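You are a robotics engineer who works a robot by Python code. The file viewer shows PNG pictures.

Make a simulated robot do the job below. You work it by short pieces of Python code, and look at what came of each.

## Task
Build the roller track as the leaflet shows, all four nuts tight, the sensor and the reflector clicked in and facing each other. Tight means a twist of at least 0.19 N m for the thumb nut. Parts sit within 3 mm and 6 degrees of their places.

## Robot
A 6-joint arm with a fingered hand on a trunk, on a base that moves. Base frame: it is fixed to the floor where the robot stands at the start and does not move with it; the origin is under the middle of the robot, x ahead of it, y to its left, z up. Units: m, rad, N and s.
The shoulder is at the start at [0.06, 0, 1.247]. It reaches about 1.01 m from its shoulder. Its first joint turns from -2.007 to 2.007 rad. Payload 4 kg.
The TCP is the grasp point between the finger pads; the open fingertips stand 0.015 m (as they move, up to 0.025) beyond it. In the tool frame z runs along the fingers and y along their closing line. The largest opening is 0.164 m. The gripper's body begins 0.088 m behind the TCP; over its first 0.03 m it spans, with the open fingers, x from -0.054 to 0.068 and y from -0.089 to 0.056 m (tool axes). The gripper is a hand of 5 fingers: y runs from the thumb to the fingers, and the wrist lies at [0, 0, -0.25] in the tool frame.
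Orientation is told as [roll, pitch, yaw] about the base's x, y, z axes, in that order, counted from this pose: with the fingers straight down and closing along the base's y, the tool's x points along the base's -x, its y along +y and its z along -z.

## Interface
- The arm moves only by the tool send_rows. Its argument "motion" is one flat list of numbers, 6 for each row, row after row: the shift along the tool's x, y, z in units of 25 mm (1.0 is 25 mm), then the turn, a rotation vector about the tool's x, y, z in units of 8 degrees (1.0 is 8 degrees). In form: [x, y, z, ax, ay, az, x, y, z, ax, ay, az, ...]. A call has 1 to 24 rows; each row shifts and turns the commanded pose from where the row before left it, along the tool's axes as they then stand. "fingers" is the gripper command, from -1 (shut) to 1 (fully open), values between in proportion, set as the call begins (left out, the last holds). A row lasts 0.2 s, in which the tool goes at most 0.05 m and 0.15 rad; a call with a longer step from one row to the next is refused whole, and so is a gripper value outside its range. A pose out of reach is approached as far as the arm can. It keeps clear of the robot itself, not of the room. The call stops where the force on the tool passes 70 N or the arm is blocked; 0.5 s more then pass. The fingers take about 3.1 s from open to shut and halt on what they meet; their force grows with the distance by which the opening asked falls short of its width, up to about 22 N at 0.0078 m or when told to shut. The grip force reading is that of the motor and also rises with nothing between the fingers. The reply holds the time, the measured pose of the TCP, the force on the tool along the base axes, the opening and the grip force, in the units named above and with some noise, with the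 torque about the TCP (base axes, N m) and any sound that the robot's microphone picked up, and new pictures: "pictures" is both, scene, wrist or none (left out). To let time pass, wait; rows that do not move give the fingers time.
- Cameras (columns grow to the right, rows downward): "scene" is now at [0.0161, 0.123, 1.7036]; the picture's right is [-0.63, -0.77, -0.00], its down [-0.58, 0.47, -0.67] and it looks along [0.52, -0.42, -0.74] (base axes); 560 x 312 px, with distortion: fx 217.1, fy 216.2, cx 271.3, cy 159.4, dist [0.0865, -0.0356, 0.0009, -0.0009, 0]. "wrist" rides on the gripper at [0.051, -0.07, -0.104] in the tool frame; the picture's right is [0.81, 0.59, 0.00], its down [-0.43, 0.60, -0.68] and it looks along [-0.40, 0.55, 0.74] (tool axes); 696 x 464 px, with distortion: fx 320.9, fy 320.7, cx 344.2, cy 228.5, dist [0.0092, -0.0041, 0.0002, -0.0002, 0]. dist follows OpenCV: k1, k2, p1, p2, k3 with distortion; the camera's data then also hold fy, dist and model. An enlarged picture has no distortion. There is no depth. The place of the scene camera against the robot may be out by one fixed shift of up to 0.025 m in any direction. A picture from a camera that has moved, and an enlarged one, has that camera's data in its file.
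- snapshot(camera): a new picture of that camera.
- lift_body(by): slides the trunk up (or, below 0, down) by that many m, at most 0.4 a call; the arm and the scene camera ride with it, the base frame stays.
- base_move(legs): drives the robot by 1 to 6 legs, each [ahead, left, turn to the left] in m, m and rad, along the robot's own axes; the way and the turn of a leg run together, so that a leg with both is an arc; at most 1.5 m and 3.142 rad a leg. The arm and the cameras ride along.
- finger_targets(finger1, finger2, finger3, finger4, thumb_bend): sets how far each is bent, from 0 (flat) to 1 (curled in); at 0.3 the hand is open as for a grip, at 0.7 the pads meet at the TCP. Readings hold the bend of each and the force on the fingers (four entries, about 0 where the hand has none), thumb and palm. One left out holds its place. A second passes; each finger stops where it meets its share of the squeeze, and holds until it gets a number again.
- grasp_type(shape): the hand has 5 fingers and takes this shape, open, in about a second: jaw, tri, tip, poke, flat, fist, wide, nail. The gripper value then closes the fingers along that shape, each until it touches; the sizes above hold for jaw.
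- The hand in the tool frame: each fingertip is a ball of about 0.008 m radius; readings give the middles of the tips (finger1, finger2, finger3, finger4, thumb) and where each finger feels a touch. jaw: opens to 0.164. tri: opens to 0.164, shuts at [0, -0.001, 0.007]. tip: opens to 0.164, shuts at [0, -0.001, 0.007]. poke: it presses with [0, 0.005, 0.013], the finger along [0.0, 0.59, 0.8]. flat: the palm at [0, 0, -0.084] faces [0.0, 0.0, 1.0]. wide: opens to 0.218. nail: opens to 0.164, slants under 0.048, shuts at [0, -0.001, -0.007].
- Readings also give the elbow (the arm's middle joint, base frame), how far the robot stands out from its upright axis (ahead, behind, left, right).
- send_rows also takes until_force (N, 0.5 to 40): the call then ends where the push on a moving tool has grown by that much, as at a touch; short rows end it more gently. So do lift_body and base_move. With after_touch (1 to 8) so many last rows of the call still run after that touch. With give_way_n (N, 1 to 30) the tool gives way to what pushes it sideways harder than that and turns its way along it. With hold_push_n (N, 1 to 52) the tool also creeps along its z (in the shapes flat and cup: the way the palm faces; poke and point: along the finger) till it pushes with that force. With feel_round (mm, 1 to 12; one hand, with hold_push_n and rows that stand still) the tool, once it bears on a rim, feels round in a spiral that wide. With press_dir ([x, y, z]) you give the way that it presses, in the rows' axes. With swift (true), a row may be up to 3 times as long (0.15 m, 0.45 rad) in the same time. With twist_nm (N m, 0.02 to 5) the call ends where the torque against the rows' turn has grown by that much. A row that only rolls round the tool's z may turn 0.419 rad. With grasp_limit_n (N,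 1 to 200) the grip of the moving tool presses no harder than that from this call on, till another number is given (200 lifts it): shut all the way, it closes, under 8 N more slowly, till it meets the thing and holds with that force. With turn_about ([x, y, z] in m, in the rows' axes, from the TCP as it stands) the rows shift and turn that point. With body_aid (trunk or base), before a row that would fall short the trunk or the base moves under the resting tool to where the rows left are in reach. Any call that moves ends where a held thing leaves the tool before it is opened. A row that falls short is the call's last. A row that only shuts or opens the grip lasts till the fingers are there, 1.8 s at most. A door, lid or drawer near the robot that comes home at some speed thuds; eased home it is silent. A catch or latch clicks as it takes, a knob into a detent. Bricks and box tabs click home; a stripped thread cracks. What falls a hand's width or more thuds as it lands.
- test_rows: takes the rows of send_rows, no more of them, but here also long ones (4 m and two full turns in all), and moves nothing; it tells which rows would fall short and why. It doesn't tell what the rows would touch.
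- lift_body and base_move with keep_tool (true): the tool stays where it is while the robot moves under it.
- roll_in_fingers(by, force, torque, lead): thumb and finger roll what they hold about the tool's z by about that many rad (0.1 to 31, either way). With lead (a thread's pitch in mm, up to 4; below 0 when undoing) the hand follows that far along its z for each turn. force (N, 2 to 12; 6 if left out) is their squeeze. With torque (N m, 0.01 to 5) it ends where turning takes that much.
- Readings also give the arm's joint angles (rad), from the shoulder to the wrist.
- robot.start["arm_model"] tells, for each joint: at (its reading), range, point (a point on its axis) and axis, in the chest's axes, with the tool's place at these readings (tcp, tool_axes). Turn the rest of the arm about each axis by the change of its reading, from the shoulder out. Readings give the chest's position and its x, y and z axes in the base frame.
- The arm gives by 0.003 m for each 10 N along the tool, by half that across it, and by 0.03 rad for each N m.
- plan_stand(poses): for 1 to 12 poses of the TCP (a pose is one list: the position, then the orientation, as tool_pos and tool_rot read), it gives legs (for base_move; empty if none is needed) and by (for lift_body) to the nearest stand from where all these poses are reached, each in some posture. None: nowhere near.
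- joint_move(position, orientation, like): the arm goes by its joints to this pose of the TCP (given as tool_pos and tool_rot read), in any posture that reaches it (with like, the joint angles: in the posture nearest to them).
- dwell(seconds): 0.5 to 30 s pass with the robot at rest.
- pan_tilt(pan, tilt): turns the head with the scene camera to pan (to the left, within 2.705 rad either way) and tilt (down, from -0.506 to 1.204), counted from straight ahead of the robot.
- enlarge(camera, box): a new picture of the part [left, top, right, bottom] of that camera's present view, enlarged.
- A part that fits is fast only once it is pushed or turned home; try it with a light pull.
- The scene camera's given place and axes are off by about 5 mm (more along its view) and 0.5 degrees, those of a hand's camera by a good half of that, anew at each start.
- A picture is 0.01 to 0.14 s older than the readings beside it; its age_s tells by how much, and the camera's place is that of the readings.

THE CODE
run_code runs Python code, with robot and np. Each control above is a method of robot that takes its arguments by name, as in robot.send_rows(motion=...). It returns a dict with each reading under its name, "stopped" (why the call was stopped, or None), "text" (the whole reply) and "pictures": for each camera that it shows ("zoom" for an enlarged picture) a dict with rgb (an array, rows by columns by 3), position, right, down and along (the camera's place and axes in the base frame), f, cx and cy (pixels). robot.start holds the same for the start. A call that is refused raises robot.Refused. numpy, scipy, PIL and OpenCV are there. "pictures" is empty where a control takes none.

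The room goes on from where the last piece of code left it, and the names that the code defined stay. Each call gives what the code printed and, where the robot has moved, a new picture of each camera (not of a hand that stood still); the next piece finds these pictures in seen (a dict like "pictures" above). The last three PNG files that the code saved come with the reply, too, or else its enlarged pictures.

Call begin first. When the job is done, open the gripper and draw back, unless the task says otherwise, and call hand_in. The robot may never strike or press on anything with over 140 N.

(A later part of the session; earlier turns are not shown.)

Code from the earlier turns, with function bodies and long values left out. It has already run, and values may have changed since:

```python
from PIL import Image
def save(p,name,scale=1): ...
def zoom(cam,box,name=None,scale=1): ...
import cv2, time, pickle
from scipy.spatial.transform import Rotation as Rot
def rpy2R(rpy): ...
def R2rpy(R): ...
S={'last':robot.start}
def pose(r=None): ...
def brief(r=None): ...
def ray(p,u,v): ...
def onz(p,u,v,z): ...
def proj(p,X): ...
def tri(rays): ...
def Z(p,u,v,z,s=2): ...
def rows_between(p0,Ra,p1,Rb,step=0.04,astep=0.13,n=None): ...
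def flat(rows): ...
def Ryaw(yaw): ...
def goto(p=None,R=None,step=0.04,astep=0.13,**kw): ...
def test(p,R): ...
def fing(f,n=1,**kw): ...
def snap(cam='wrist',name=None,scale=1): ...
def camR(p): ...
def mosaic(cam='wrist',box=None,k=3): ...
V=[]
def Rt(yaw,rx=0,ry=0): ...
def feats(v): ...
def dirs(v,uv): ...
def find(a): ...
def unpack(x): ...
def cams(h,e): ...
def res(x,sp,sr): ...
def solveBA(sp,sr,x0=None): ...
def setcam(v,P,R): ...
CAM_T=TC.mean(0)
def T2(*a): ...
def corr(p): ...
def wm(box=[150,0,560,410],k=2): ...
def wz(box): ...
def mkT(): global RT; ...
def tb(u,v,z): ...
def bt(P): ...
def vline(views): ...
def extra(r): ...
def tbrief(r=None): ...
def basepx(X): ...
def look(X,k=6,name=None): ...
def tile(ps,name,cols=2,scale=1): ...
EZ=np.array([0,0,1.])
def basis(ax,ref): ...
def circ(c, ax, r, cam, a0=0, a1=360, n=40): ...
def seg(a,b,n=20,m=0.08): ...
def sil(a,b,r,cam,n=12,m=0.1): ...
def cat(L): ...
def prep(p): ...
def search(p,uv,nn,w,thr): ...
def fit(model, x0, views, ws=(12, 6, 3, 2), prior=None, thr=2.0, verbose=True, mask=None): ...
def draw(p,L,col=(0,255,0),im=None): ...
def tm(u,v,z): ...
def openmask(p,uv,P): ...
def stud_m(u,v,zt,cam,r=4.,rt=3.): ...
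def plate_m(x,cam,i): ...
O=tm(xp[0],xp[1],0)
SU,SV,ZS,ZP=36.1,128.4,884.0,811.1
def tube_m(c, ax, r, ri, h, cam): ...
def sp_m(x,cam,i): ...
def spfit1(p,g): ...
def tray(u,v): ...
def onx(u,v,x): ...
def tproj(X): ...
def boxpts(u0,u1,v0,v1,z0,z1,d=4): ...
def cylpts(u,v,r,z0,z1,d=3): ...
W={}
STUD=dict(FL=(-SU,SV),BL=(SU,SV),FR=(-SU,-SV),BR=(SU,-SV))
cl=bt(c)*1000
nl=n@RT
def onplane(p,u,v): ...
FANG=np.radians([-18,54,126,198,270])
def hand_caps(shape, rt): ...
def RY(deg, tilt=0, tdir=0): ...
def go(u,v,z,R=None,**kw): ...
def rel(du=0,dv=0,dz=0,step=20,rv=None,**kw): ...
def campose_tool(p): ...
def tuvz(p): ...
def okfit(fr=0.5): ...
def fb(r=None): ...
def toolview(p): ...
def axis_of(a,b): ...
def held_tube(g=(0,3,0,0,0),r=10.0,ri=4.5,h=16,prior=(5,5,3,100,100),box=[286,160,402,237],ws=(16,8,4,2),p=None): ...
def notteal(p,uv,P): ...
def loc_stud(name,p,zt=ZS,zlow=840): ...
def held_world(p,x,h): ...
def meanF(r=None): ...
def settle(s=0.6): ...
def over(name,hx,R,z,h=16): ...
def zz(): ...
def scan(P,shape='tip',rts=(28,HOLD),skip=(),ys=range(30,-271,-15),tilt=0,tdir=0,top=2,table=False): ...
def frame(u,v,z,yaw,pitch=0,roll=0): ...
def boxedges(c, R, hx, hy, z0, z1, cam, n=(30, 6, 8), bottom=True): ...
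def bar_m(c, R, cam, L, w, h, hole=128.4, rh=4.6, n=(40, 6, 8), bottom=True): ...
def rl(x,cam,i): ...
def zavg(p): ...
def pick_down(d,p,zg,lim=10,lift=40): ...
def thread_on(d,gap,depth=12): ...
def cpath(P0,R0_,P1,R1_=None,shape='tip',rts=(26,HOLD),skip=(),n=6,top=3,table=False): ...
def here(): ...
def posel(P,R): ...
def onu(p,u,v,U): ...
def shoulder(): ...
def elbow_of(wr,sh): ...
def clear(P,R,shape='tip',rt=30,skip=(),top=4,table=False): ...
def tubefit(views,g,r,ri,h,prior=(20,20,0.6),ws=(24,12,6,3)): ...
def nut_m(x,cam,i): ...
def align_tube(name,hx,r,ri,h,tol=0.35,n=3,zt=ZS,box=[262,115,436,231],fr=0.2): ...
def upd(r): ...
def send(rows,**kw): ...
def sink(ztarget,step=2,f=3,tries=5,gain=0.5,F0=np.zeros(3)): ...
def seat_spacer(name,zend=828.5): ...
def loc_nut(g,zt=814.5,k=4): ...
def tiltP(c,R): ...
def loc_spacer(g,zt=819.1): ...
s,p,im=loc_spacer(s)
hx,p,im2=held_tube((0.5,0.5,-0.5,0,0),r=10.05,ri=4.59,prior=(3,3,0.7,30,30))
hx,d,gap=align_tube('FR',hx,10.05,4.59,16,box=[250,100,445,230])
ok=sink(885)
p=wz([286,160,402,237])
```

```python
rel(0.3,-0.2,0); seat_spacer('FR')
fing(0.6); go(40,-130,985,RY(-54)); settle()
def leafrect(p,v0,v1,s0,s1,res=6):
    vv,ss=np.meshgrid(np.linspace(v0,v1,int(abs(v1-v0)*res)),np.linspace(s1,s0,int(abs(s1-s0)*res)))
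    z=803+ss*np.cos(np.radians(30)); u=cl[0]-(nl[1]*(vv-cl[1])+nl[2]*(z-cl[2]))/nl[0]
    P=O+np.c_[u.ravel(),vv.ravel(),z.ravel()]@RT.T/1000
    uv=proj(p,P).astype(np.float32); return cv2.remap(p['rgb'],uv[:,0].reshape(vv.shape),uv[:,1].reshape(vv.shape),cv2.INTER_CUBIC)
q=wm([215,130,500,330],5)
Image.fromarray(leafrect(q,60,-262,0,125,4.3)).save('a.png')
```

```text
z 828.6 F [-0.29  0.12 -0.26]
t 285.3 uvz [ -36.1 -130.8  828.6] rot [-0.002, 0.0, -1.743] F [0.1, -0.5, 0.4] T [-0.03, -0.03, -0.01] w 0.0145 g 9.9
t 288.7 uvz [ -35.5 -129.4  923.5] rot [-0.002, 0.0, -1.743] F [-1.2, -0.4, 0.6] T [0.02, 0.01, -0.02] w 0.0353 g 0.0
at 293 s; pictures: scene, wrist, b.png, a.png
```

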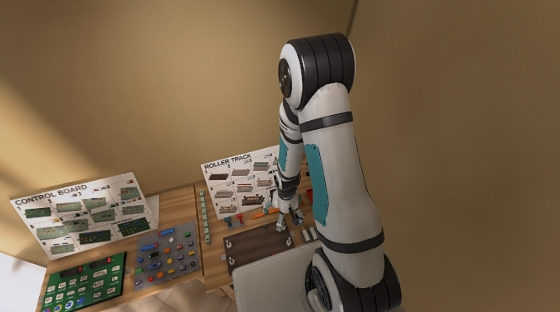

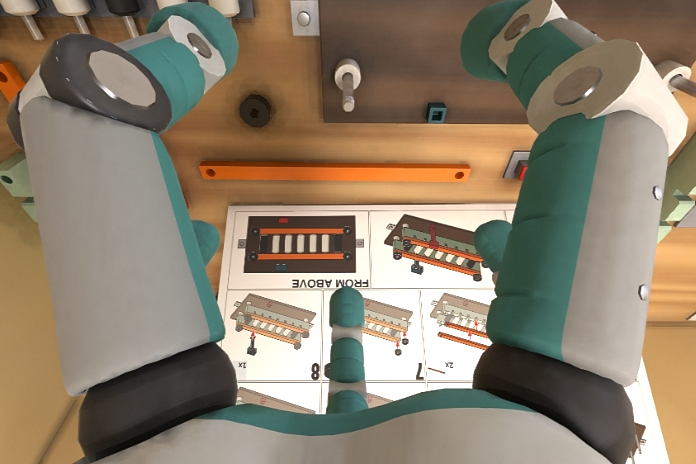

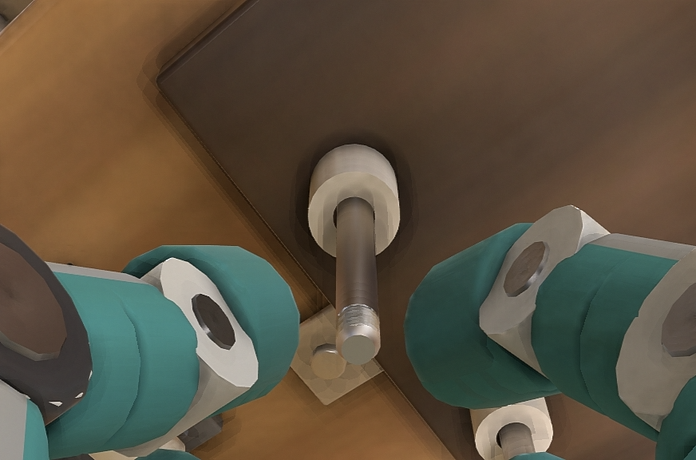

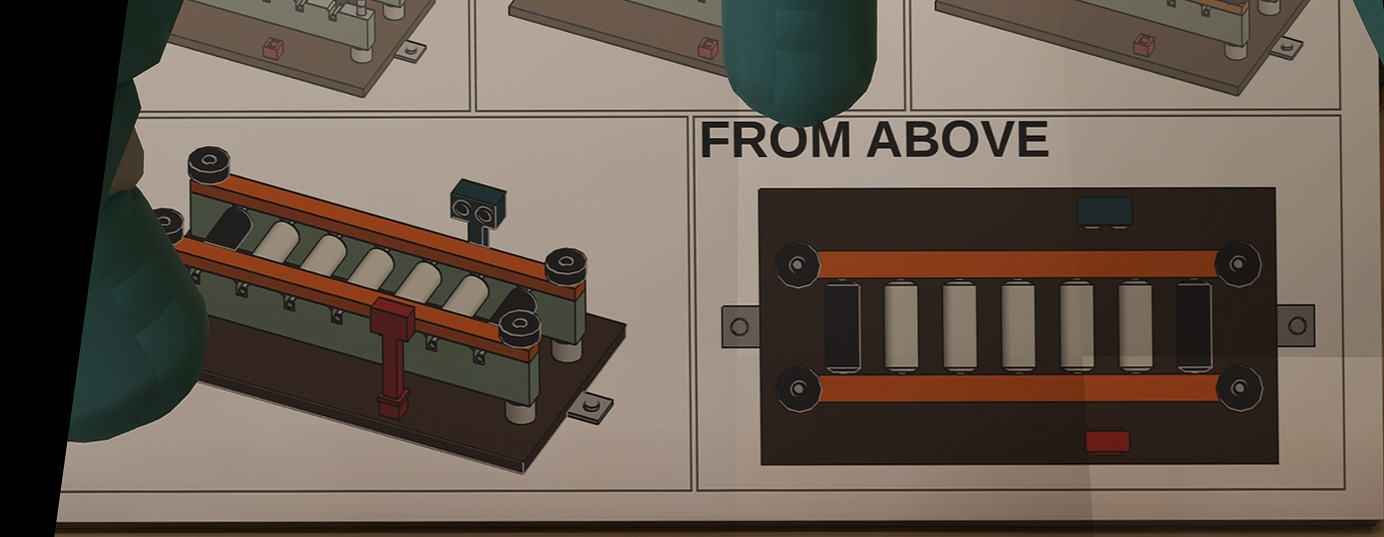

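```python
for n,(u,v) in STUD.items(): W['sp'+n]=cylpts(u,v,10,811,827)
HR=[95,17.5,17.5,95,14]
for tilt in(0,4,8):
    print('L tilt',tilt)
    for y in(0,-180):
        R=RY(y,tilt,90); P=tiltP([212,213.2,821],R); print(y,cpath(P,R,P+[0,0,90],None,'tip',(28,HR),skip=('railL',),top=3))
for tilt in(0,4,8,12):
    print('R tilt',tilt)
    for y in(0,-180):
        R=RY(y,tilt,90); P=tiltP([256.5,-451.5,823],R); print(y,cpath(P,R,P+[0,0,90],None,'tip',(28,HR),skip=('railR',),top=3))
for U in(SU,-SU):
    for y in(-90,-270): print(U,y,cpath([U,0,852],RY(y),[U,0,925],None,'tip',(28,HR),skip=('plate',),top=3))
```

```text
L tilt 0
0 [(-11.5, 'leaflet', 'f5.0'), (19.2, 'leaffoot', 'f4.2'), (31.4, 'sensor', 'cam')]
-180 [(-7.6, 'leaflet', 'f2.0'), (11.6, 'othertable', 'f4.2'), (25.0, 'leaffoot', 'f3.2')]
L tilt 4
0 [(-10.1, 'leaflet', 'f5.1'), (20.4, 'leaffoot', 'f4.2'), (35.2, 'plate', 'f1.2')]
-180 [(-3.7, 'leaflet', 'f2.0'), (10.4, 'othertable', 'f4.2'), (25.8, 'leaffoot', 'f3.2')]
L tilt 8
0 [(-7.8, 'leaflet', 'f5.0'), (21.8, 'leaffoot', 'f4.2'), (37.5, 'plate', 'f1.2')]
-180 [(0.2, 'leaflet', 'f2.0'), (9.5, 'othertable', 'f4.2'), (26.7, 'leaffoot', 'f3.2')]
R tilt 0
0 [(-47.5, 'wallR', 'cam'), (3.8, 'bar2', 'f3.2'), (36.9, 'nut2', 'f3.1')]
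-180 [(-9.4, 'wallR', 'f2.0'), (2.0, 'nut3', 'f1.2'), (3.1, 'bar2', 'f4.2')]
R tilt 4
0 [(-38.6, 'wallR', 'cam'), (2.4, 'bar2', 'f3.2'), (34.3, 'nut2', 'f3.1')]
-180 [(-5.6, 'wallR', 'f2.0'), (0.7, 'nut3', 'f1.2'), (1.0, 'bar2', 'f4.2')]
R tilt 8
0 [(-29.3, 'wallR', 'cam'), (1.0, 'bar2', 'f3.2'), (31.7, 'nut2', 'f3.1')]
-180 [(-1.6, 'wallR', 'f2.0'), (-1.0, 'bar2', 'f4.2'), (-0.2, 'nut3', 'f1.2')]
R tilt 12
0 [(-19.7, 'wallR', 'cam'), (-0.2, 'bar2', 'f3.2'), (29.0, 'nut2', 'f3.1')]
-180 [(-2.9, 'bar2', 'f4.2'), (-0.6, 'nut3', 'f1.2'), (2.6, 'wallR', 'f3.0')]
36.1 -90 [(22.3, 'reflector', 'f2.0'), (24.4, 'sockT', 'f3.2'), (27.2, 'studFL', 'f1.2')]
36.1 -270 [(27.3, 'studBL', 'f4.2'), (27.3, 'studBR', 'f1.2'), (29.9, 'sockT', 'f1.2')]
-36.1 -90 [(27.3, 'studFL', 'f1.2'), (27.3, 'studFR', 'f4.2'), (29.9, 'sockR', 'f4.2')]
-36.1 -270 [(24.4, 'sockR', 'f2.2'), (27.2, 'studBL', 'f4.2'), (27.2, 'studBR', 'f1.2')]
at 293 s; pictures: none, as the robot has not moved
```

```python
r=upd(robot.grasp_type(shape='tip')); fing(-0.45)
R=RY(-180); print(cpath([130,213,827],R,[130,213,960],None,'tip',(30,HR),skip=('railL',),top=4))
print(cpath([50,213,827],R,[130,213,827],None,'tip',(30,HR),skip=('railL',),top=4))
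go(30,60,985,RY(-120)); go(125,213,985,R); go(130,213,880,R,step=0.025); settle(); tbrief()
q=wm([235,40,500,330],4); save(q,'a.png')
```

```text
[(9.3, 'othertable', 'f5.1'), (27.8, 'leaflet', 'f2.1'), (33.5, 'sensor', 'f3.0'), (36.1, 'leaffoot', 'f2.2')]
[(9.3, 'othertable', 'f5.1'), (19.5, 'studBL', 'f3.0'), (27.8, 'leaflet', 'f2.1'), (28.6, 'sensor', 'f2.0')]
t 303.0 uvz [130.5 209.9 879.3] rot [0.004, -0.002, 2.967] F [1.0, 0.7, 0.7] T [0.01, 0.03, 0.04] w 0.045 g 0.1
at 303 s; pictures: scene, wrist, a.png
```

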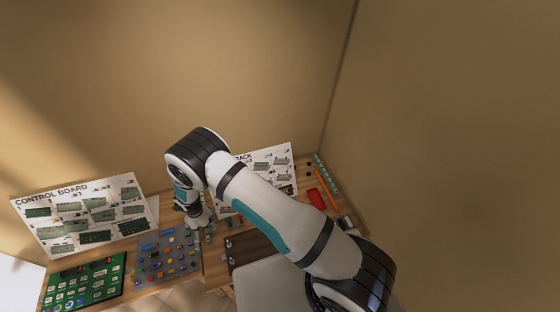

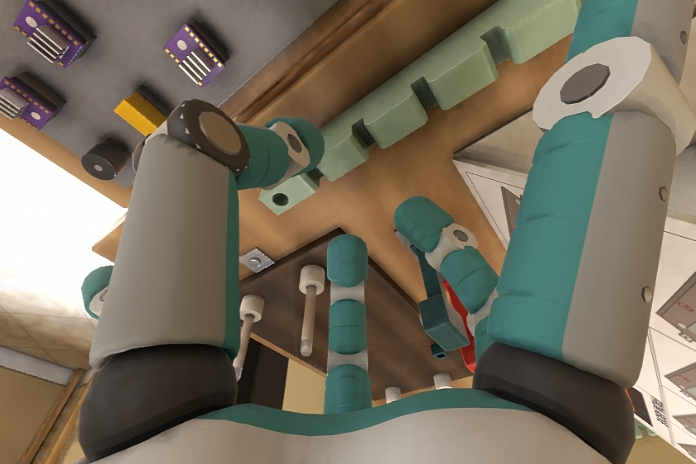

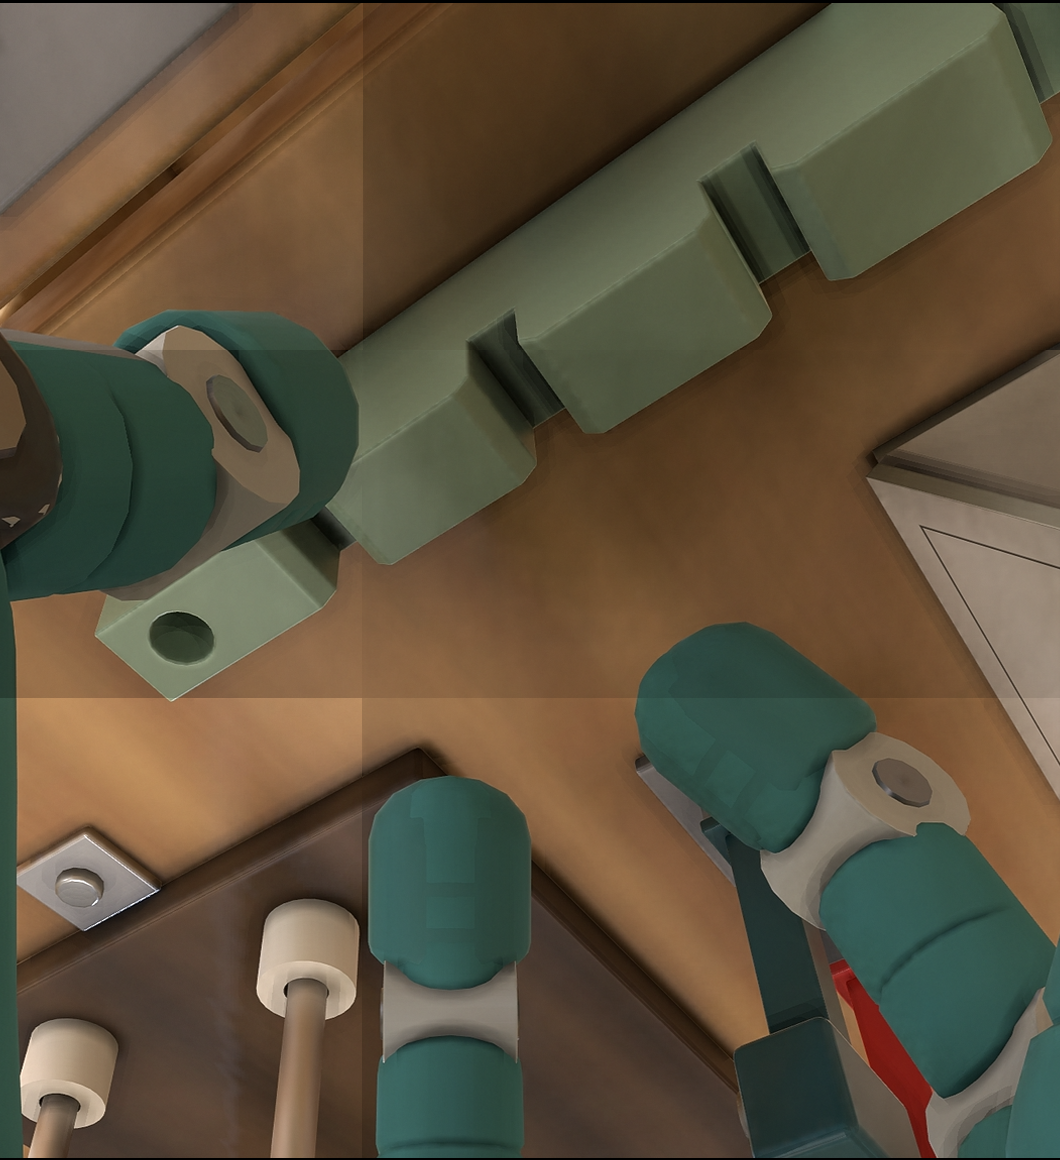

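```python
RP=dict(L=276,w=16,h=35,pitch=34.1,sw=7,sd=10,ch=2,hole=128.4,rh=4.6)
def rail_m(c,R,cam,P=None,ks=range(-3,4),ends=True):
    P=P or RP; f=lambda x,y,z: c+R@np.array([x,y,z])/1000
    l=R.T@(cam-c)*1000; s=1 if l[1]>0 else -1; hw=P['w']/2; side=abs(l[1])>hw; L=[]
    xs=[-P['L']/2]+[k*P['pitch']+t*(P['sw']/2+P['ch']) for k in range(-3,4) for t in(-1,1)]+[P['L']/2]
    for a,b in zip(xs[::2],xs[1::2]):
        for t in(1,-1): L.append(seg(f(a,t*hw,0),f(b,t*hw,0),8,0.1))
    if side: L.append(seg(f(-P['L']/2,s*hw,-P['h']),f(P['L']/2,s*hw,-P['h']),70,0.01))
    for k in ks:
        x=k*P['pitch']; a=P['sw']/2
        if side:
            for t in(1,-1): L.append(seg(f(x+t*a,s*hw,-P['ch']),f(x+t*a,s*hw,-P['sd']),5,0.15))
            L.append(seg(f(x-a,s*hw,-P['sd']),f(x+a,s*hw,-P['sd']),5,0.15))
        t=1 if l[0]>x else -1
        L.append(seg(f(x+t*(a+P['ch']),-hw,0),f(x+t*(a+P['ch']),hw,0),6,0.15)) if abs(l[0]-x)>l[2] else L.append(seg(f(x+t*a,-hw,-P['ch']),f(x+t*a,hw,-P['ch']),6,0.15)) if False else None
    if ends:
        for t in(1,-1):
            L.append(circ(f(t*P['hole'],0,0),R[:,2],P['rh']/1000,cam,n=16)); L.append(seg(f(t*P['L']/2,-hw,0),f(t*P['L']/2,hw,0),6,0.15))
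    return L
keys=['w','h','pitch','sw','sd','ch','hole','L']
def rl(x,cam,i):
    c,R=frame(*x[:4]); P=dict(RP); P.update(zip(keys,x[4:])); return rail_m(c,R,cam,P)
xr=fit(rl,[212,213.2,838,4]+[RP[k] for k in keys],[q],ws=(16,10,5,3),prior=[3,3,0.6,10,1,1,0.3,1,3,1,0.3,1],mask=notteal,thr=1.2)
Image.fromarray(draw(q,rl(xr,q['position'],0))[:720]).save('a.png')
```

```text
fit [211.94 212.02 839.02   3.12  15.98  35.98  33.99   7.4   10.58   2.   128.49 277.04] sd [0.13 0.16 0.32 0.9  0.09 0.26 0.1  0.13 0.28 1.   0.23 0.57] inl 121 / 347 med 0.14
at 303 s; pictures: a.png
```

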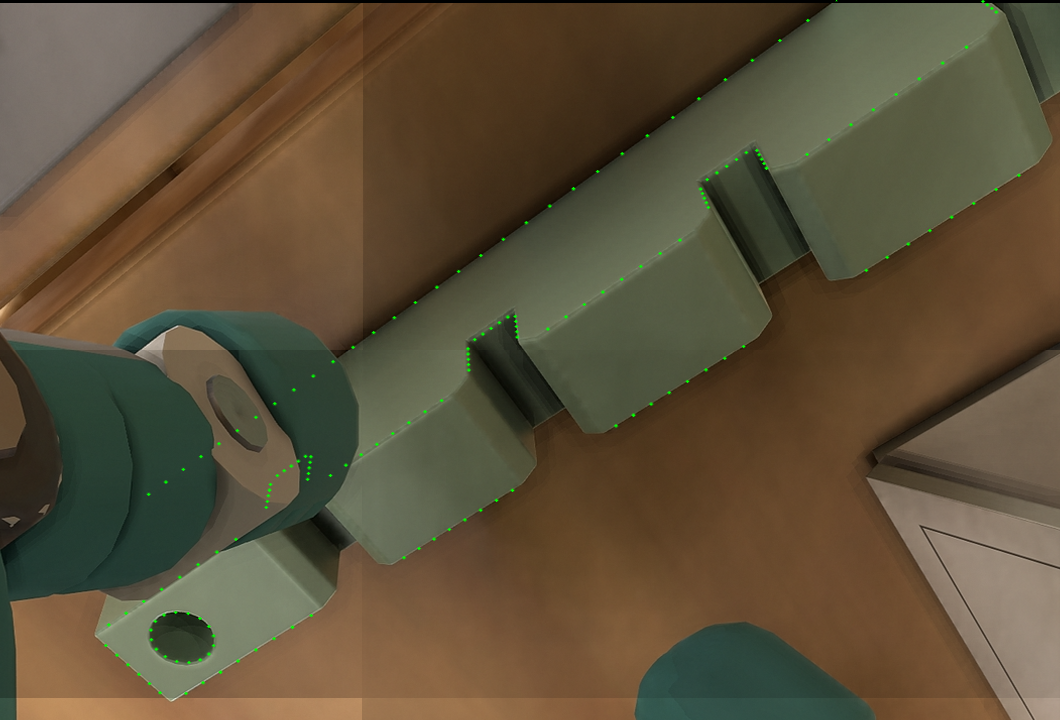

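```python
RP.update(L=277,w=16,h=36,pitch=34,sw=7.4,sd=10.6,hole=128.5)
cur=0.5*(tuvz(q)+here())
rel(127-cur[0],212.4-cur[1],0); r=rel(0,0,827-cur[2],step=8,until_force=4); tbrief(); assert not r['stopped']
fing(-1,grasp_limit_n=8); send([[0]*6]*2); fb(); print(meanF())
r=rel(-85,0,0,step=6,until_force=6); settle(); tbrief(); print(meanF())
fing(-0.45); rel(0,0,50,step=10); settle()
q=wm([235,40,500,330],3)
def rl4(x,cam,i):
    c,R=frame(*x[:4]); return rail_m(c,R,cam)
xr=fit(rl4,[127,212.4,839.1,3],[q],ws=(24,12,6,3),prior=[5,5,0.6,20],mask=notteal,thr=1.2)
Image.fromarray(draw(q,rl4(xr,q['position'],0))).save('a.png')
```

```text
t 306.1 uvz [126.3 213.2 826.2] rot [0.004, -0.002, 2.967] F [-0.1, -0.5, -0.6] T [-0.03, 0.0, 0.01] w 0.045 g 0.1
w 0.0135 g 8.0 ff [0.0, 4.1, 4.5, 0.0, 8.4, 0.0] tips [[93.8, -29.7, 3.4], [8.9, 12.9, 5.8], [-8.7, 13.2, 7.5], [-99.1, -31.4, 0.8], [0.2, -15.2, 6.5]]
[0.0063 0.2549 0.21  ]
t 313.2 uvz [ 40.8 213.  827.2] rot [0.003, -0.001, 2.967] F [-0.3, -0.3, 0.6] T [0.01, 0.01, 0.0] w 0.0146 g 8.2
[ 0.1478  0.0258 -0.13  ]
fit [127.54 215.64 838.22  -2.53] sd [0.16 0.16 0.3  1.25] inl 114 / 347 med 0.45
at 317 s; pictures: scene, wrist, a.png
```

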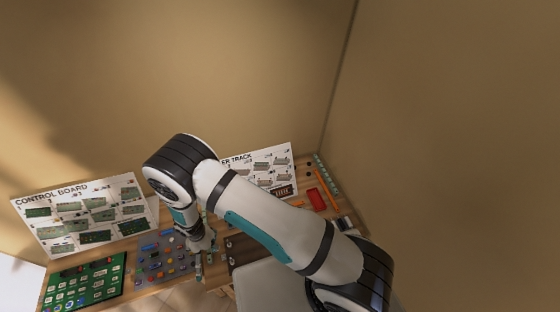

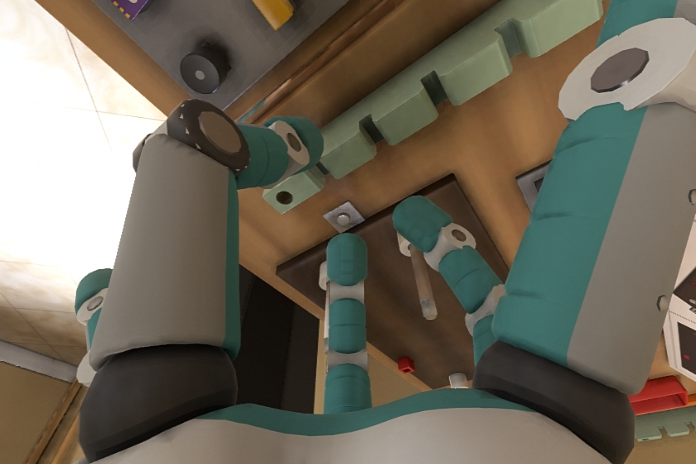

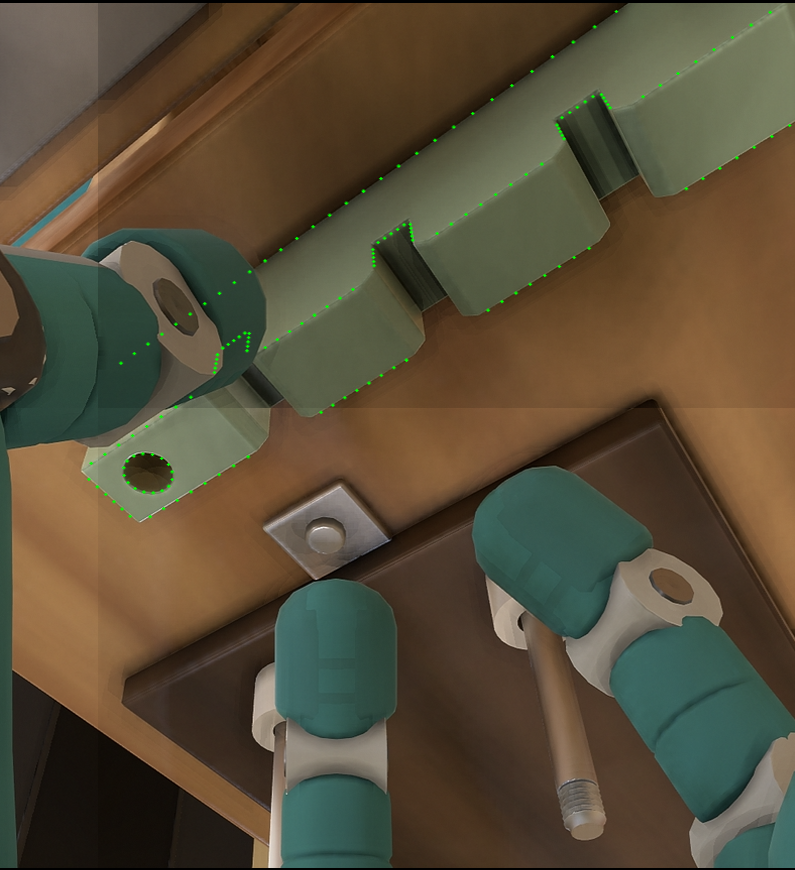

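```python
del W['railL']
cur=0.5*(tuvz(q)+here())
rel(127.5-cur[0],214.6-cur[1],0,step=20); settle(); q=wm([235,40,500,330],3)
xr=fit(rl4,xr,[q],ws=(24,12,6,3),prior=[5,5,0.6,20],mask=notteal,thr=1.2); cur=tuvz(q); print(cur,here())
rel(xr[0]-cur[0],xr[1]-cur[1],0); r=rel(0,0,827-zavg(q),step=8,until_force=4); tbrief(); assert not r['stopped']
settle(1.5); F0=meanF(); print(F0)
fing(-1,grasp_limit_n=18); send([[0]*6]*3); fb(); print(meanF())
rel(0,0,25,step=5); settle(2); print(meanF()); tbrief(); fb()
def heldframe(x): return np.array(x[:3])/1000, Rot.from_rotvec(np.array(x[3:6])/1000).as_matrix()@np.diag([1.,-1,-1])
def rh(x,cam,i):
    c,R=heldframe(x); return rail_m(c,R,cam)
def greenmask(p,uv,P):
    im=cv2.blur(p['rgb'].astype(np.float32),(3,3)); r,g,b=im[...,0],im[...,1],im[...,2]
    m=((g>r*1.03)&(g>b*1.08)&(g<r*1.3)).astype(np.uint8); m=cv2.morphologyEx(m,cv2.MORPH_OPEN,np.ones((5,5),np.uint8)); m=cv2.dilate(m,np.ones((13,13),np.uint8))
    H,W_=m.shape; u=np.clip(uv[:,0].round().astype(int),0,W_-1); v=np.clip(uv[:,1].round().astype(int),0,H-1)
    return (m[v,u]>0)&notteal(p,uv,P)
q=wm([60,40,600,400],3); qt=toolview(q)
hr=fit(rh,[0,0,-12,0,0,0],[qt],ws=(20,12,6,3),prior=[3,3,2,40,20,20],mask=greenmask,thr=1.2)
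Image.fromarray(draw(qt,rh(hr,qt['position'],0))).save('a.png')
```

```text
fit [126.41 215.5  838.4   -4.17] sd [0.11 0.13 0.29 0.97] inl 135 / 353 med 0.38
[126.692  216.8457 877.0019] [127.5038 216.887  878.1   ]
t 321.9 uvz [128.4 214.5 827.4] rot [0.004, -0.002, 2.967] F [0.7, -0.7, -0.2] T [0.0, 0.01, 0.01] w 0.0435 g 0.1
[ 0.1465 -0.0252  0.09  ]
w 0.0135 g 17.8 ff [0.1, 9.5, 9.6, 0.0, 19.0, 0.0] tips [[89.0, -28.7, 5.8], [7.6, 12.7, 5.2], [-8.0, 11.8, 6.2], [-90.7, -28.8, 5.1], [0.1, -14.0, 6.0]]
[ 0.2173 -0.2565 -0.04  ]
[-0.1842  0.0085 -1.05  ]
t 330.1 uvz [128.  213.5 851.5] rot [0.004, -0.002, 2.967] F [0.4, 0.5, -0.6] T [0.01, -0.01, -0.02] w 0.0134 g 17.4
w 0.0134 g 17.4 ff [0.0, 10.2, 10.0, 0.0, 20.4, 0.0] tips [[89.0, -28.7, 5.8], [8.0, 11.2, 5.3], [-8.1, 10.8, 6.3], [-89.5, -28.6, 5.0], [0.5, -14.8, 6.4]]
fit [ -0.07  -2.75 -12.59 -25.55   6.22   5.31] sd [0.06 0.13 0.2  3.11 4.52 2.78] inl 83 / 359 med 0.23
at 330 s; pictures: scene, wrist, a.png
```

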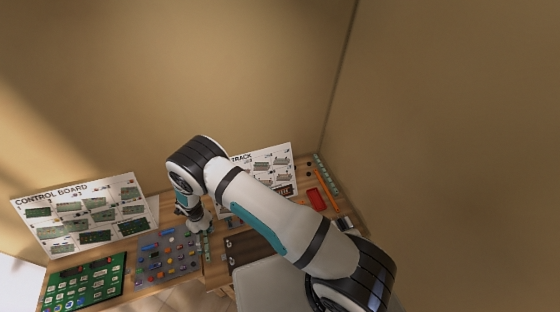

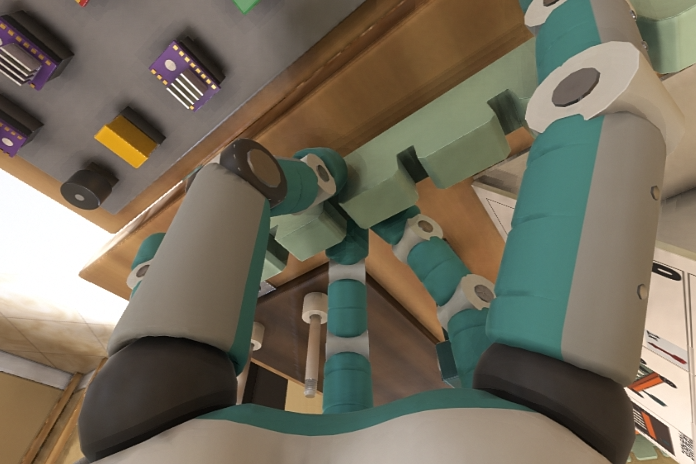

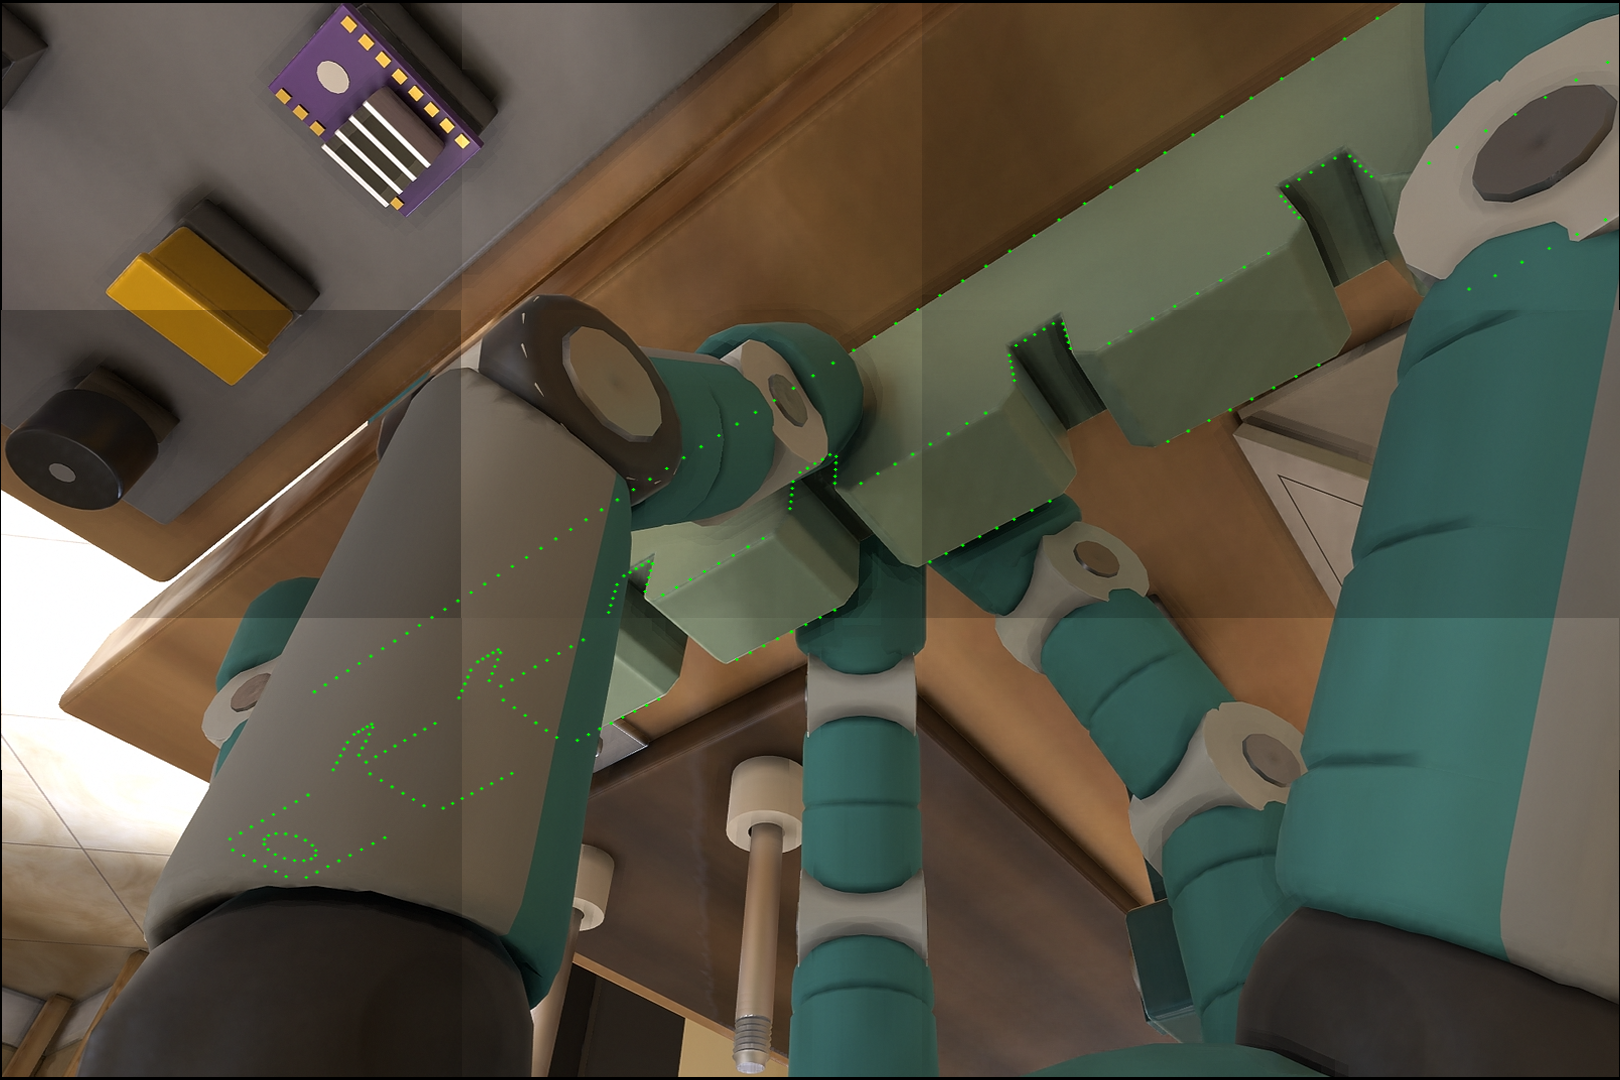

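```python
rel(0,0,950-zz(),step=15); go(36,213,950,RY(-180),step=0.02); go(36,0,950,RY(-90),step=0.02,astep=0.08); settle(1); fb()
def socket_m(u,v,cam,zt=823.5,ho=7.0,hi=4.0):
    L=[]
    for hh in(ho,hi):
        C=[tm(u+s*hh,v+t*hh,zt) for s,t in[(1,1),(1,-1),(-1,-1),(-1,1)]]
        L+=[seg(C[k],C[(k+1)%4],6,0.2) for k in range(4)]
    return L
def sk(x,cam,i): return socket_m(x[0],x[1],cam,x[4],x[5],x[6])+socket_m(x[2],x[3],cam,x[4],x[5],x[6])
print(bt(onz(V[0],750,165,0.8235))*1000,bt(onz(V[0],465,372,0.8235))*1000)
xs=fit(sk,[-67,-51,67.5,-51,823.5,7,4],V,ws=(5,3,2),prior=[3,3,3,3,2,1,1],mask=openmask)
q=wm([0,0,696,464],3); qt=toolview(q)
hr=fit(rh,hr,[qt],ws=(20,12,6,3),prior=[3,3,2,40,20,20],mask=greenmask,thr=1.2)
im=draw(qt,rh(hr,qt['position'],0)); im=draw(q,plate_m([0,0,0,80.1,150.3,811.1,SU,SV,ZS,4,3],q['position'],0)+sk(xs,None,0),(255,255,0),im)
Image.fromarray(cv2.resize(im,None,fx=0.75,fy=0.75,interpolation=cv2.INTER_AREA)).save('a.png')
robot.pan_tilt(pan=0.3,tilt=1.1)
```

```text
w 0.0138 g 18.2 ff [0.1, 10.8, 10.9, 0.0, 21.8, 0.1] tips [[89.0, -28.7, 5.8], [9.7, 10.5, 6.0], [-8.8, 11.5, 5.9], [-89.5, -28.6, 5.0], [-0.2, -14.9, 5.4]]
[-67.2391 -51.4201 823.5   ] [ 67.6015 -50.9039 823.5   ]
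fit [-67.29 -51.27  67.21 -51.28 824.05   7.05   3.99] sd [0.07 0.08 0.11 0.08 0.16 0.06 0.05] inl 1012 / 1152 med 0.28
fit [  0.18  -2.93 -13.04 -23.18  12.49   2.38] sd [0.06 0.12 0.19 2.69 3.26 1.64] inl 82 / 359 med 0.32
at 340 s; pictures: scene, wrist, a.png
```

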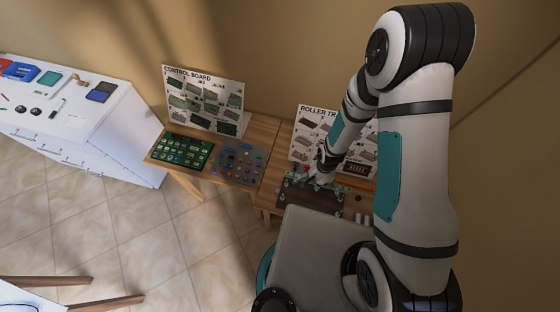

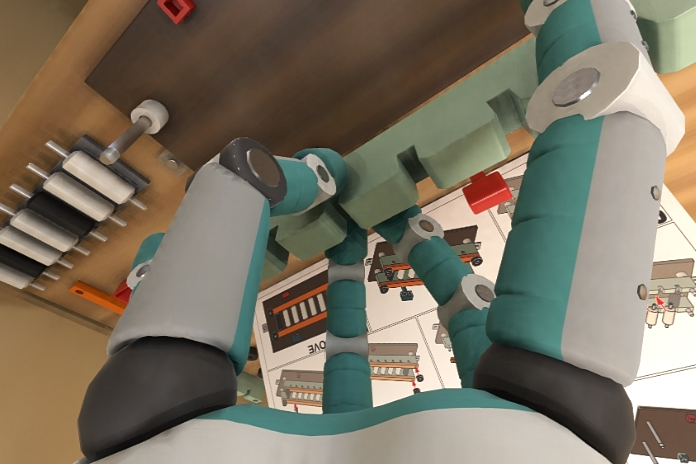

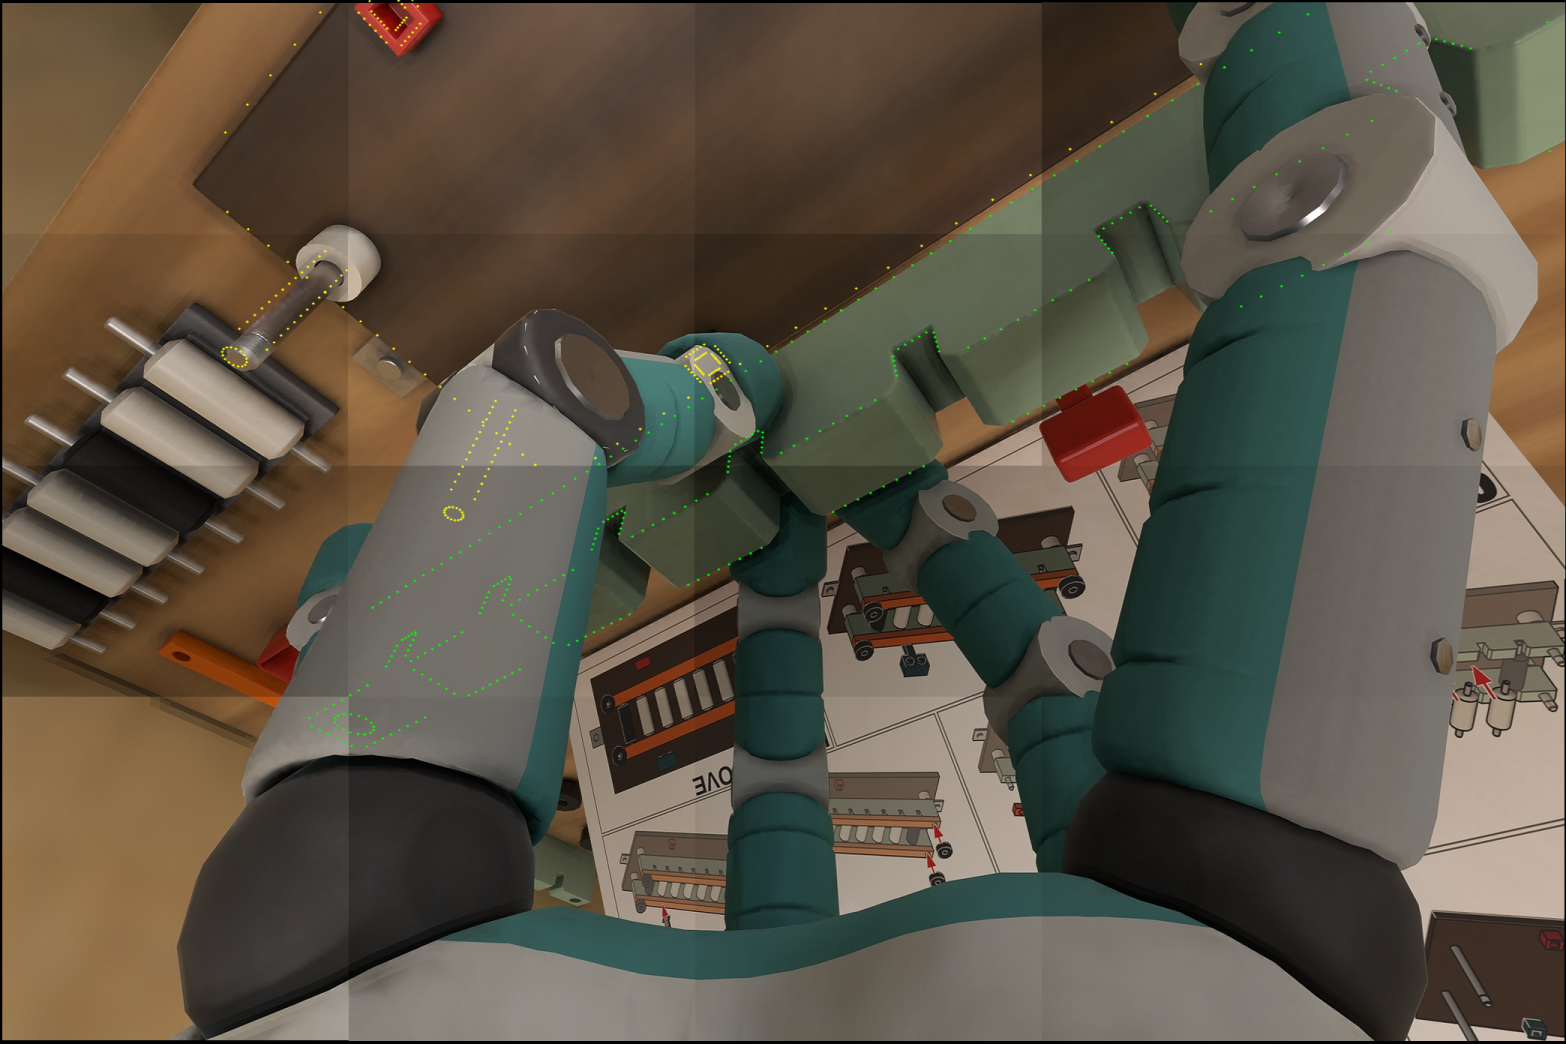

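```python
def occl_tool(Pt,tips=None,marg=2.5):
    # Pt: points in the tool frame (mm); True where a finger hides them from the wrist camera
    tips=np.array(S['last']['fingertips'])*1000 if tips is None else tips
    rt=np.linalg.norm(tips[:,:2],axis=1); o=CAM_T*1000; d=Pt-o; D=np.linalg.norm(d,axis=1); d=d/D[:,None]; oc=np.zeros(len(Pt),bool)
    for i,a in enumerate(FANG):
        e=np.array([np.cos(a),np.sin(a),0]); f=lambda r,z: e*r+[0,0,z]; r_=rt[i]
        kn=(45+0.55*r_) if r_<50 else (min(72+(r_-50)*0.12,80))
        pts=[f(46,-94),f(kn,-46),f(r_+12 if r_<60 else r_+1,-16+min(0,tips[i,2]-6)),f(r_,tips[i,2])]
        for k,r in enumerate((12.5,12,10.5)):
            for s in np.linspace(0,1,8):
                c=pts[k]*(1-s)+pts[k+1]*s-o; t=d@c; oc|=(np.sqrt(np.maximum(c@c-t*t,0))<r+marg*np.linalg.norm(c)/130)&(t<D+2)
    b=tproj(Pt/1000); oc|=b[:,1]>395
    return oc
def boxocc(Pt,c,R,hx,hy,z0,z1,m=3):
    o=R.T@(CAM_T*1000-c); d=(Pt-CAM_T*1000)@R
    lo=np.array([-hx-m,-hy-m,z0-m]); hi=np.array([hx+m,hy+m,z1+m])
    with np.errstate(divide='ignore',invalid='ignore'):
        t0=(lo-o)/d; t1=(hi-o)/d
    tn=np.minimum(t0,t1).max(1); tf=np.maximum(t0,t1).min(1)
    return (tn<tf)&(tn<1)
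def toolmask(p,uv,P): return ~occl_tool(P*1000)&notteal(p,uv,P)
def landmarks(cam):
    L=[]; C=[tm(s*80.1,t*150.3,811.1) for s,t in[(1,1),(1,-1),(-1,-1),(-1,1)]]
    l=bt(cam)*1000
    for k in range(4): L.append(seg(C[k],C[(k+1)%4],40,0.02))
    for n,(u,v) in STUD.items():
        L+=[circ(tm(u,v,ZS),EZ,0.003,cam,n=20)]+sil(tm(u,v,S['zlow'].get(n,830)),tm(u,v,ZS-2),0.004,cam,20)
    L+=socket_m(-67.3,-51.3,cam,824,7.05,4.0)+socket_m(67.25,-51.3,cam,824,7.05,4.0)
    return L
S['zlow']={}
def pnp(q,held=None,lm=None,ws=(16,10,5,3),prior=(0.9,0.9,0.7,1.5,1.5,1.5),verbose=True):
    lm=lm or landmarks
    o=np.array(q['position']); t,Rt_=campose_tool(q); L=lm(o); P0,T0=cat(L)
    Pt=(P0-t)@Rt_*1000; vis=~occl_tool(Pt)&((P0-o)@q['along']>0.03)
    if held is not None: vis&=~boxocc(Pt,*held)
    uv=proj(q,P0); H,W_=q['rgb'].shape[:2]; vis&=(uv[:,0]>10)&(uv[:,0]<W_-10)&(uv[:,1]>10)&(uv[:,1]<H-10)
    P0,T0=P0[vis],T0[vis]
    def m(x,cam,i):
        dR=Rot.from_rotvec(np.array(x[3:])/1000).as_matrix()
        return [((P0-o-np.array(x[:3])/1000)@dR+o,T0@dR)]
    x=fit(m,np.zeros(6),[q],ws=ws,prior=prior,verbose=verbose)
    q2=dict(q); setcam(q2,o+x[:3]/1000,Rot.from_rotvec(x[3:]/1000).as_matrix()@camR(q)); q2['lm']=[(P0,T0)]
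    return q2
def rail_state(hr,box=[0,0,696,330],model=None,h=36,show=True):
    model=model or rh
    settle(0.8); q=wm(box,3); qt=toolview(q)
    hr=fit(model,hr,[qt],ws=(12,6,3,2),prior=[2,2,1,30,20,20],mask=toolmask,thr=1.2)
    c,Rr=heldframe(hr); q2=pnp(q,(c*1000,Rr,139,8,-h,0))
    t,R=campose_tool(q2); Rw=RT.T@R@Rr; cb=bt(t+R@(c-Rr[:,2]*h/1000))*1000
    ax=Rw[:,0]*np.sign(Rw[1,0]); up=Rw[:,2]
    print(' bottom centre',np.round(cb,2),'L hole',np.round(cb+128.5*ax,2),'R hole',np.round(cb-128.5*ax,2),'up',np.round(up*1000,1))
    if show:
        im=draw(qt,model(hr,qt['position'],0)); im=draw(q2,q2['lm'],(255,255,0),im)
        Image.fromarray(cv2.resize(im,None,fx=0.7,fy=0.7,interpolation=cv2.INTER_AREA)).save('a.png')
    # rotation (table axes) that would make it level and parallel to v
    Rdes=np.stack([np.array([0,1.,0])*np.sign(Rw[1,0]),np.cross([0,0,1.],np.array([0,1.,0])*np.sign(Rw[1,0])),[0,0,1.]],1)
    rv=Rot.from_matrix(Rdes@Rw.T).as_rotvec()
    return hr,cb,rv,bt(t)*1000
def rail_correct(cb,rv,tcp,target,g=1.0):
    moved=tcp+Rot.from_rotvec(rv*g).apply(cb-tcp); d=np.array(target)-moved
    return rel(*d,rv=rv*g,step=8)
hr,cb,rv,tcp=rail_state(hr,show=False); print(rv*1000)
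rail_correct(cb,rv,tcp,[SU,0,891])
hr,cb,rv,tcp=rail_state(hr); print(rv*1000)
```

```text
fit [  0.26  -2.69 -12.93 -17.95   8.04   1.68] sd [0.07 0.18 0.27 3.3  6.51 3.93] inl 60 / 359 med 0.2
fit [-1.11  0.36 -0.19  0.61  0.82 -0.06] sd [0.33 0.39 0.37 1.24 1.16 1.04] inl 102 / 111 med 0.22
 bottom centre [ 36.1    1.42 926.97] L hole [ 36.17 129.91 928.  ] R hole [  36.02 -127.08  925.95] up [-22.1  -8.  999.7]
[-7.9878 22.1381  0.6555]
fit [  0.28  -2.65 -12.93 -17.15   4.66   2.43] sd [0.07 0.18 0.26 3.26 6.18 3.89] inl 64 / 359 med 0.15
fit [ 0.01 -0.3  -0.66  0.44 -0.32 -0.42] sd [0.29 0.31 0.3  1.29 1.13 0.96] inl 108 / 134 med 0.29
 bottom centre [ 34.85   0.8  890.34] L hole [ 34.22 129.3  890.15] R hole [  35.48 -127.7   890.53] up [   0.3    1.5 1000. ]
[ 1.4956 -0.2834 -4.9015]
at 343 s; pictures: scene, wrist, a.png
```

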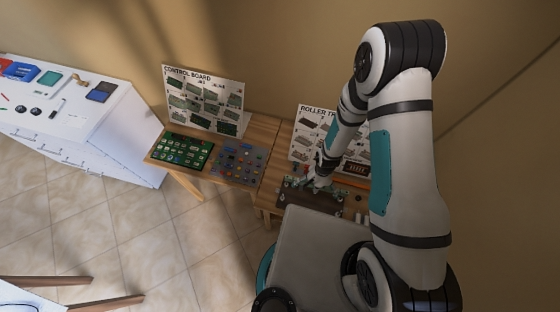

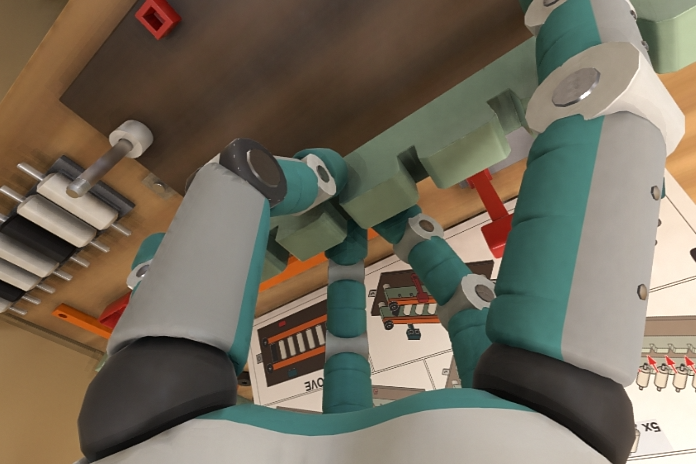

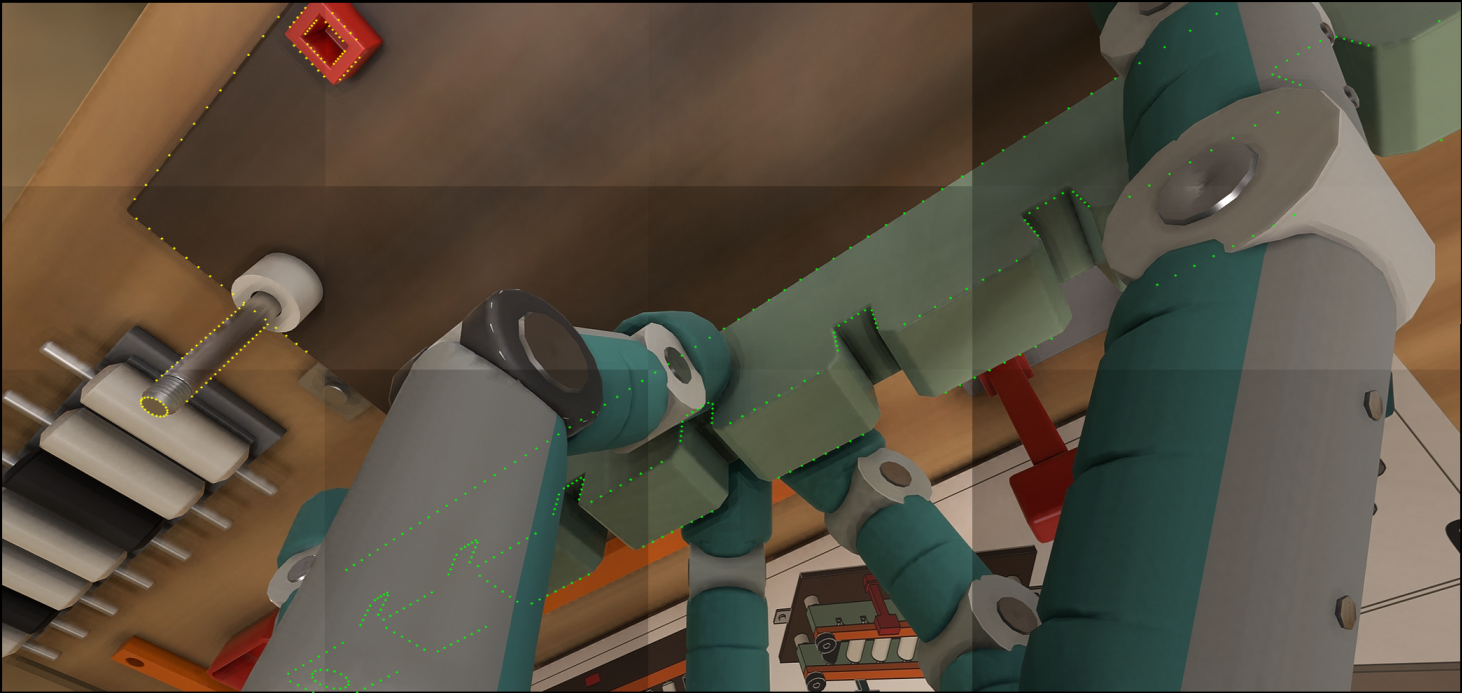

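```python
def toolmask(p,uv,P):
    b=tproj(P); return (~occl_tool(P*1000)|((b[:,0]>648)&(b[:,1]<78)))&notteal(p,uv,P)
rail_correct(cb,rv,tcp,[SU,0,888.5])
hr,cb,rv,tcp=rail_state(hr,show=False); print(rv*1000)
robot.pan_tilt(pan=0.0,tilt=1.1)
def szoom(P,k=6,off=(0,0)):
    ps=snap('scene'); uv=proj(ps,tm(*P))[0]+off; w,h=560/k/2,312/k/2
    return zoom('scene',[uv[0]-w,uv[1]-h,uv[0]+w,uv[1]+h])
p=szoom([SU,0,890]); save(p,'a.png',2.5)
```

```text
fit [  0.3   -2.64 -12.94 -17.07   1.9    3.52] sd [0.07 0.17 0.25 2.9  4.6  2.79] inl 68 / 359 med 0.13
fit [-0.38  0.54 -0.2   0.63  0.11  0.02] sd [0.28 0.31 0.3  1.32 1.11 0.94] inl 105 / 131 med 0.3
 bottom centre [ 36.79  -0.04 888.41] L hole [ 37.51 128.46 888.11] R hole [  36.06 -128.54  888.7 ] up [   3.4    2.3 1000. ]
[ 2.2829 -3.3915  5.6386]
at 346 s; pictures: scene, wrist, a.png
```

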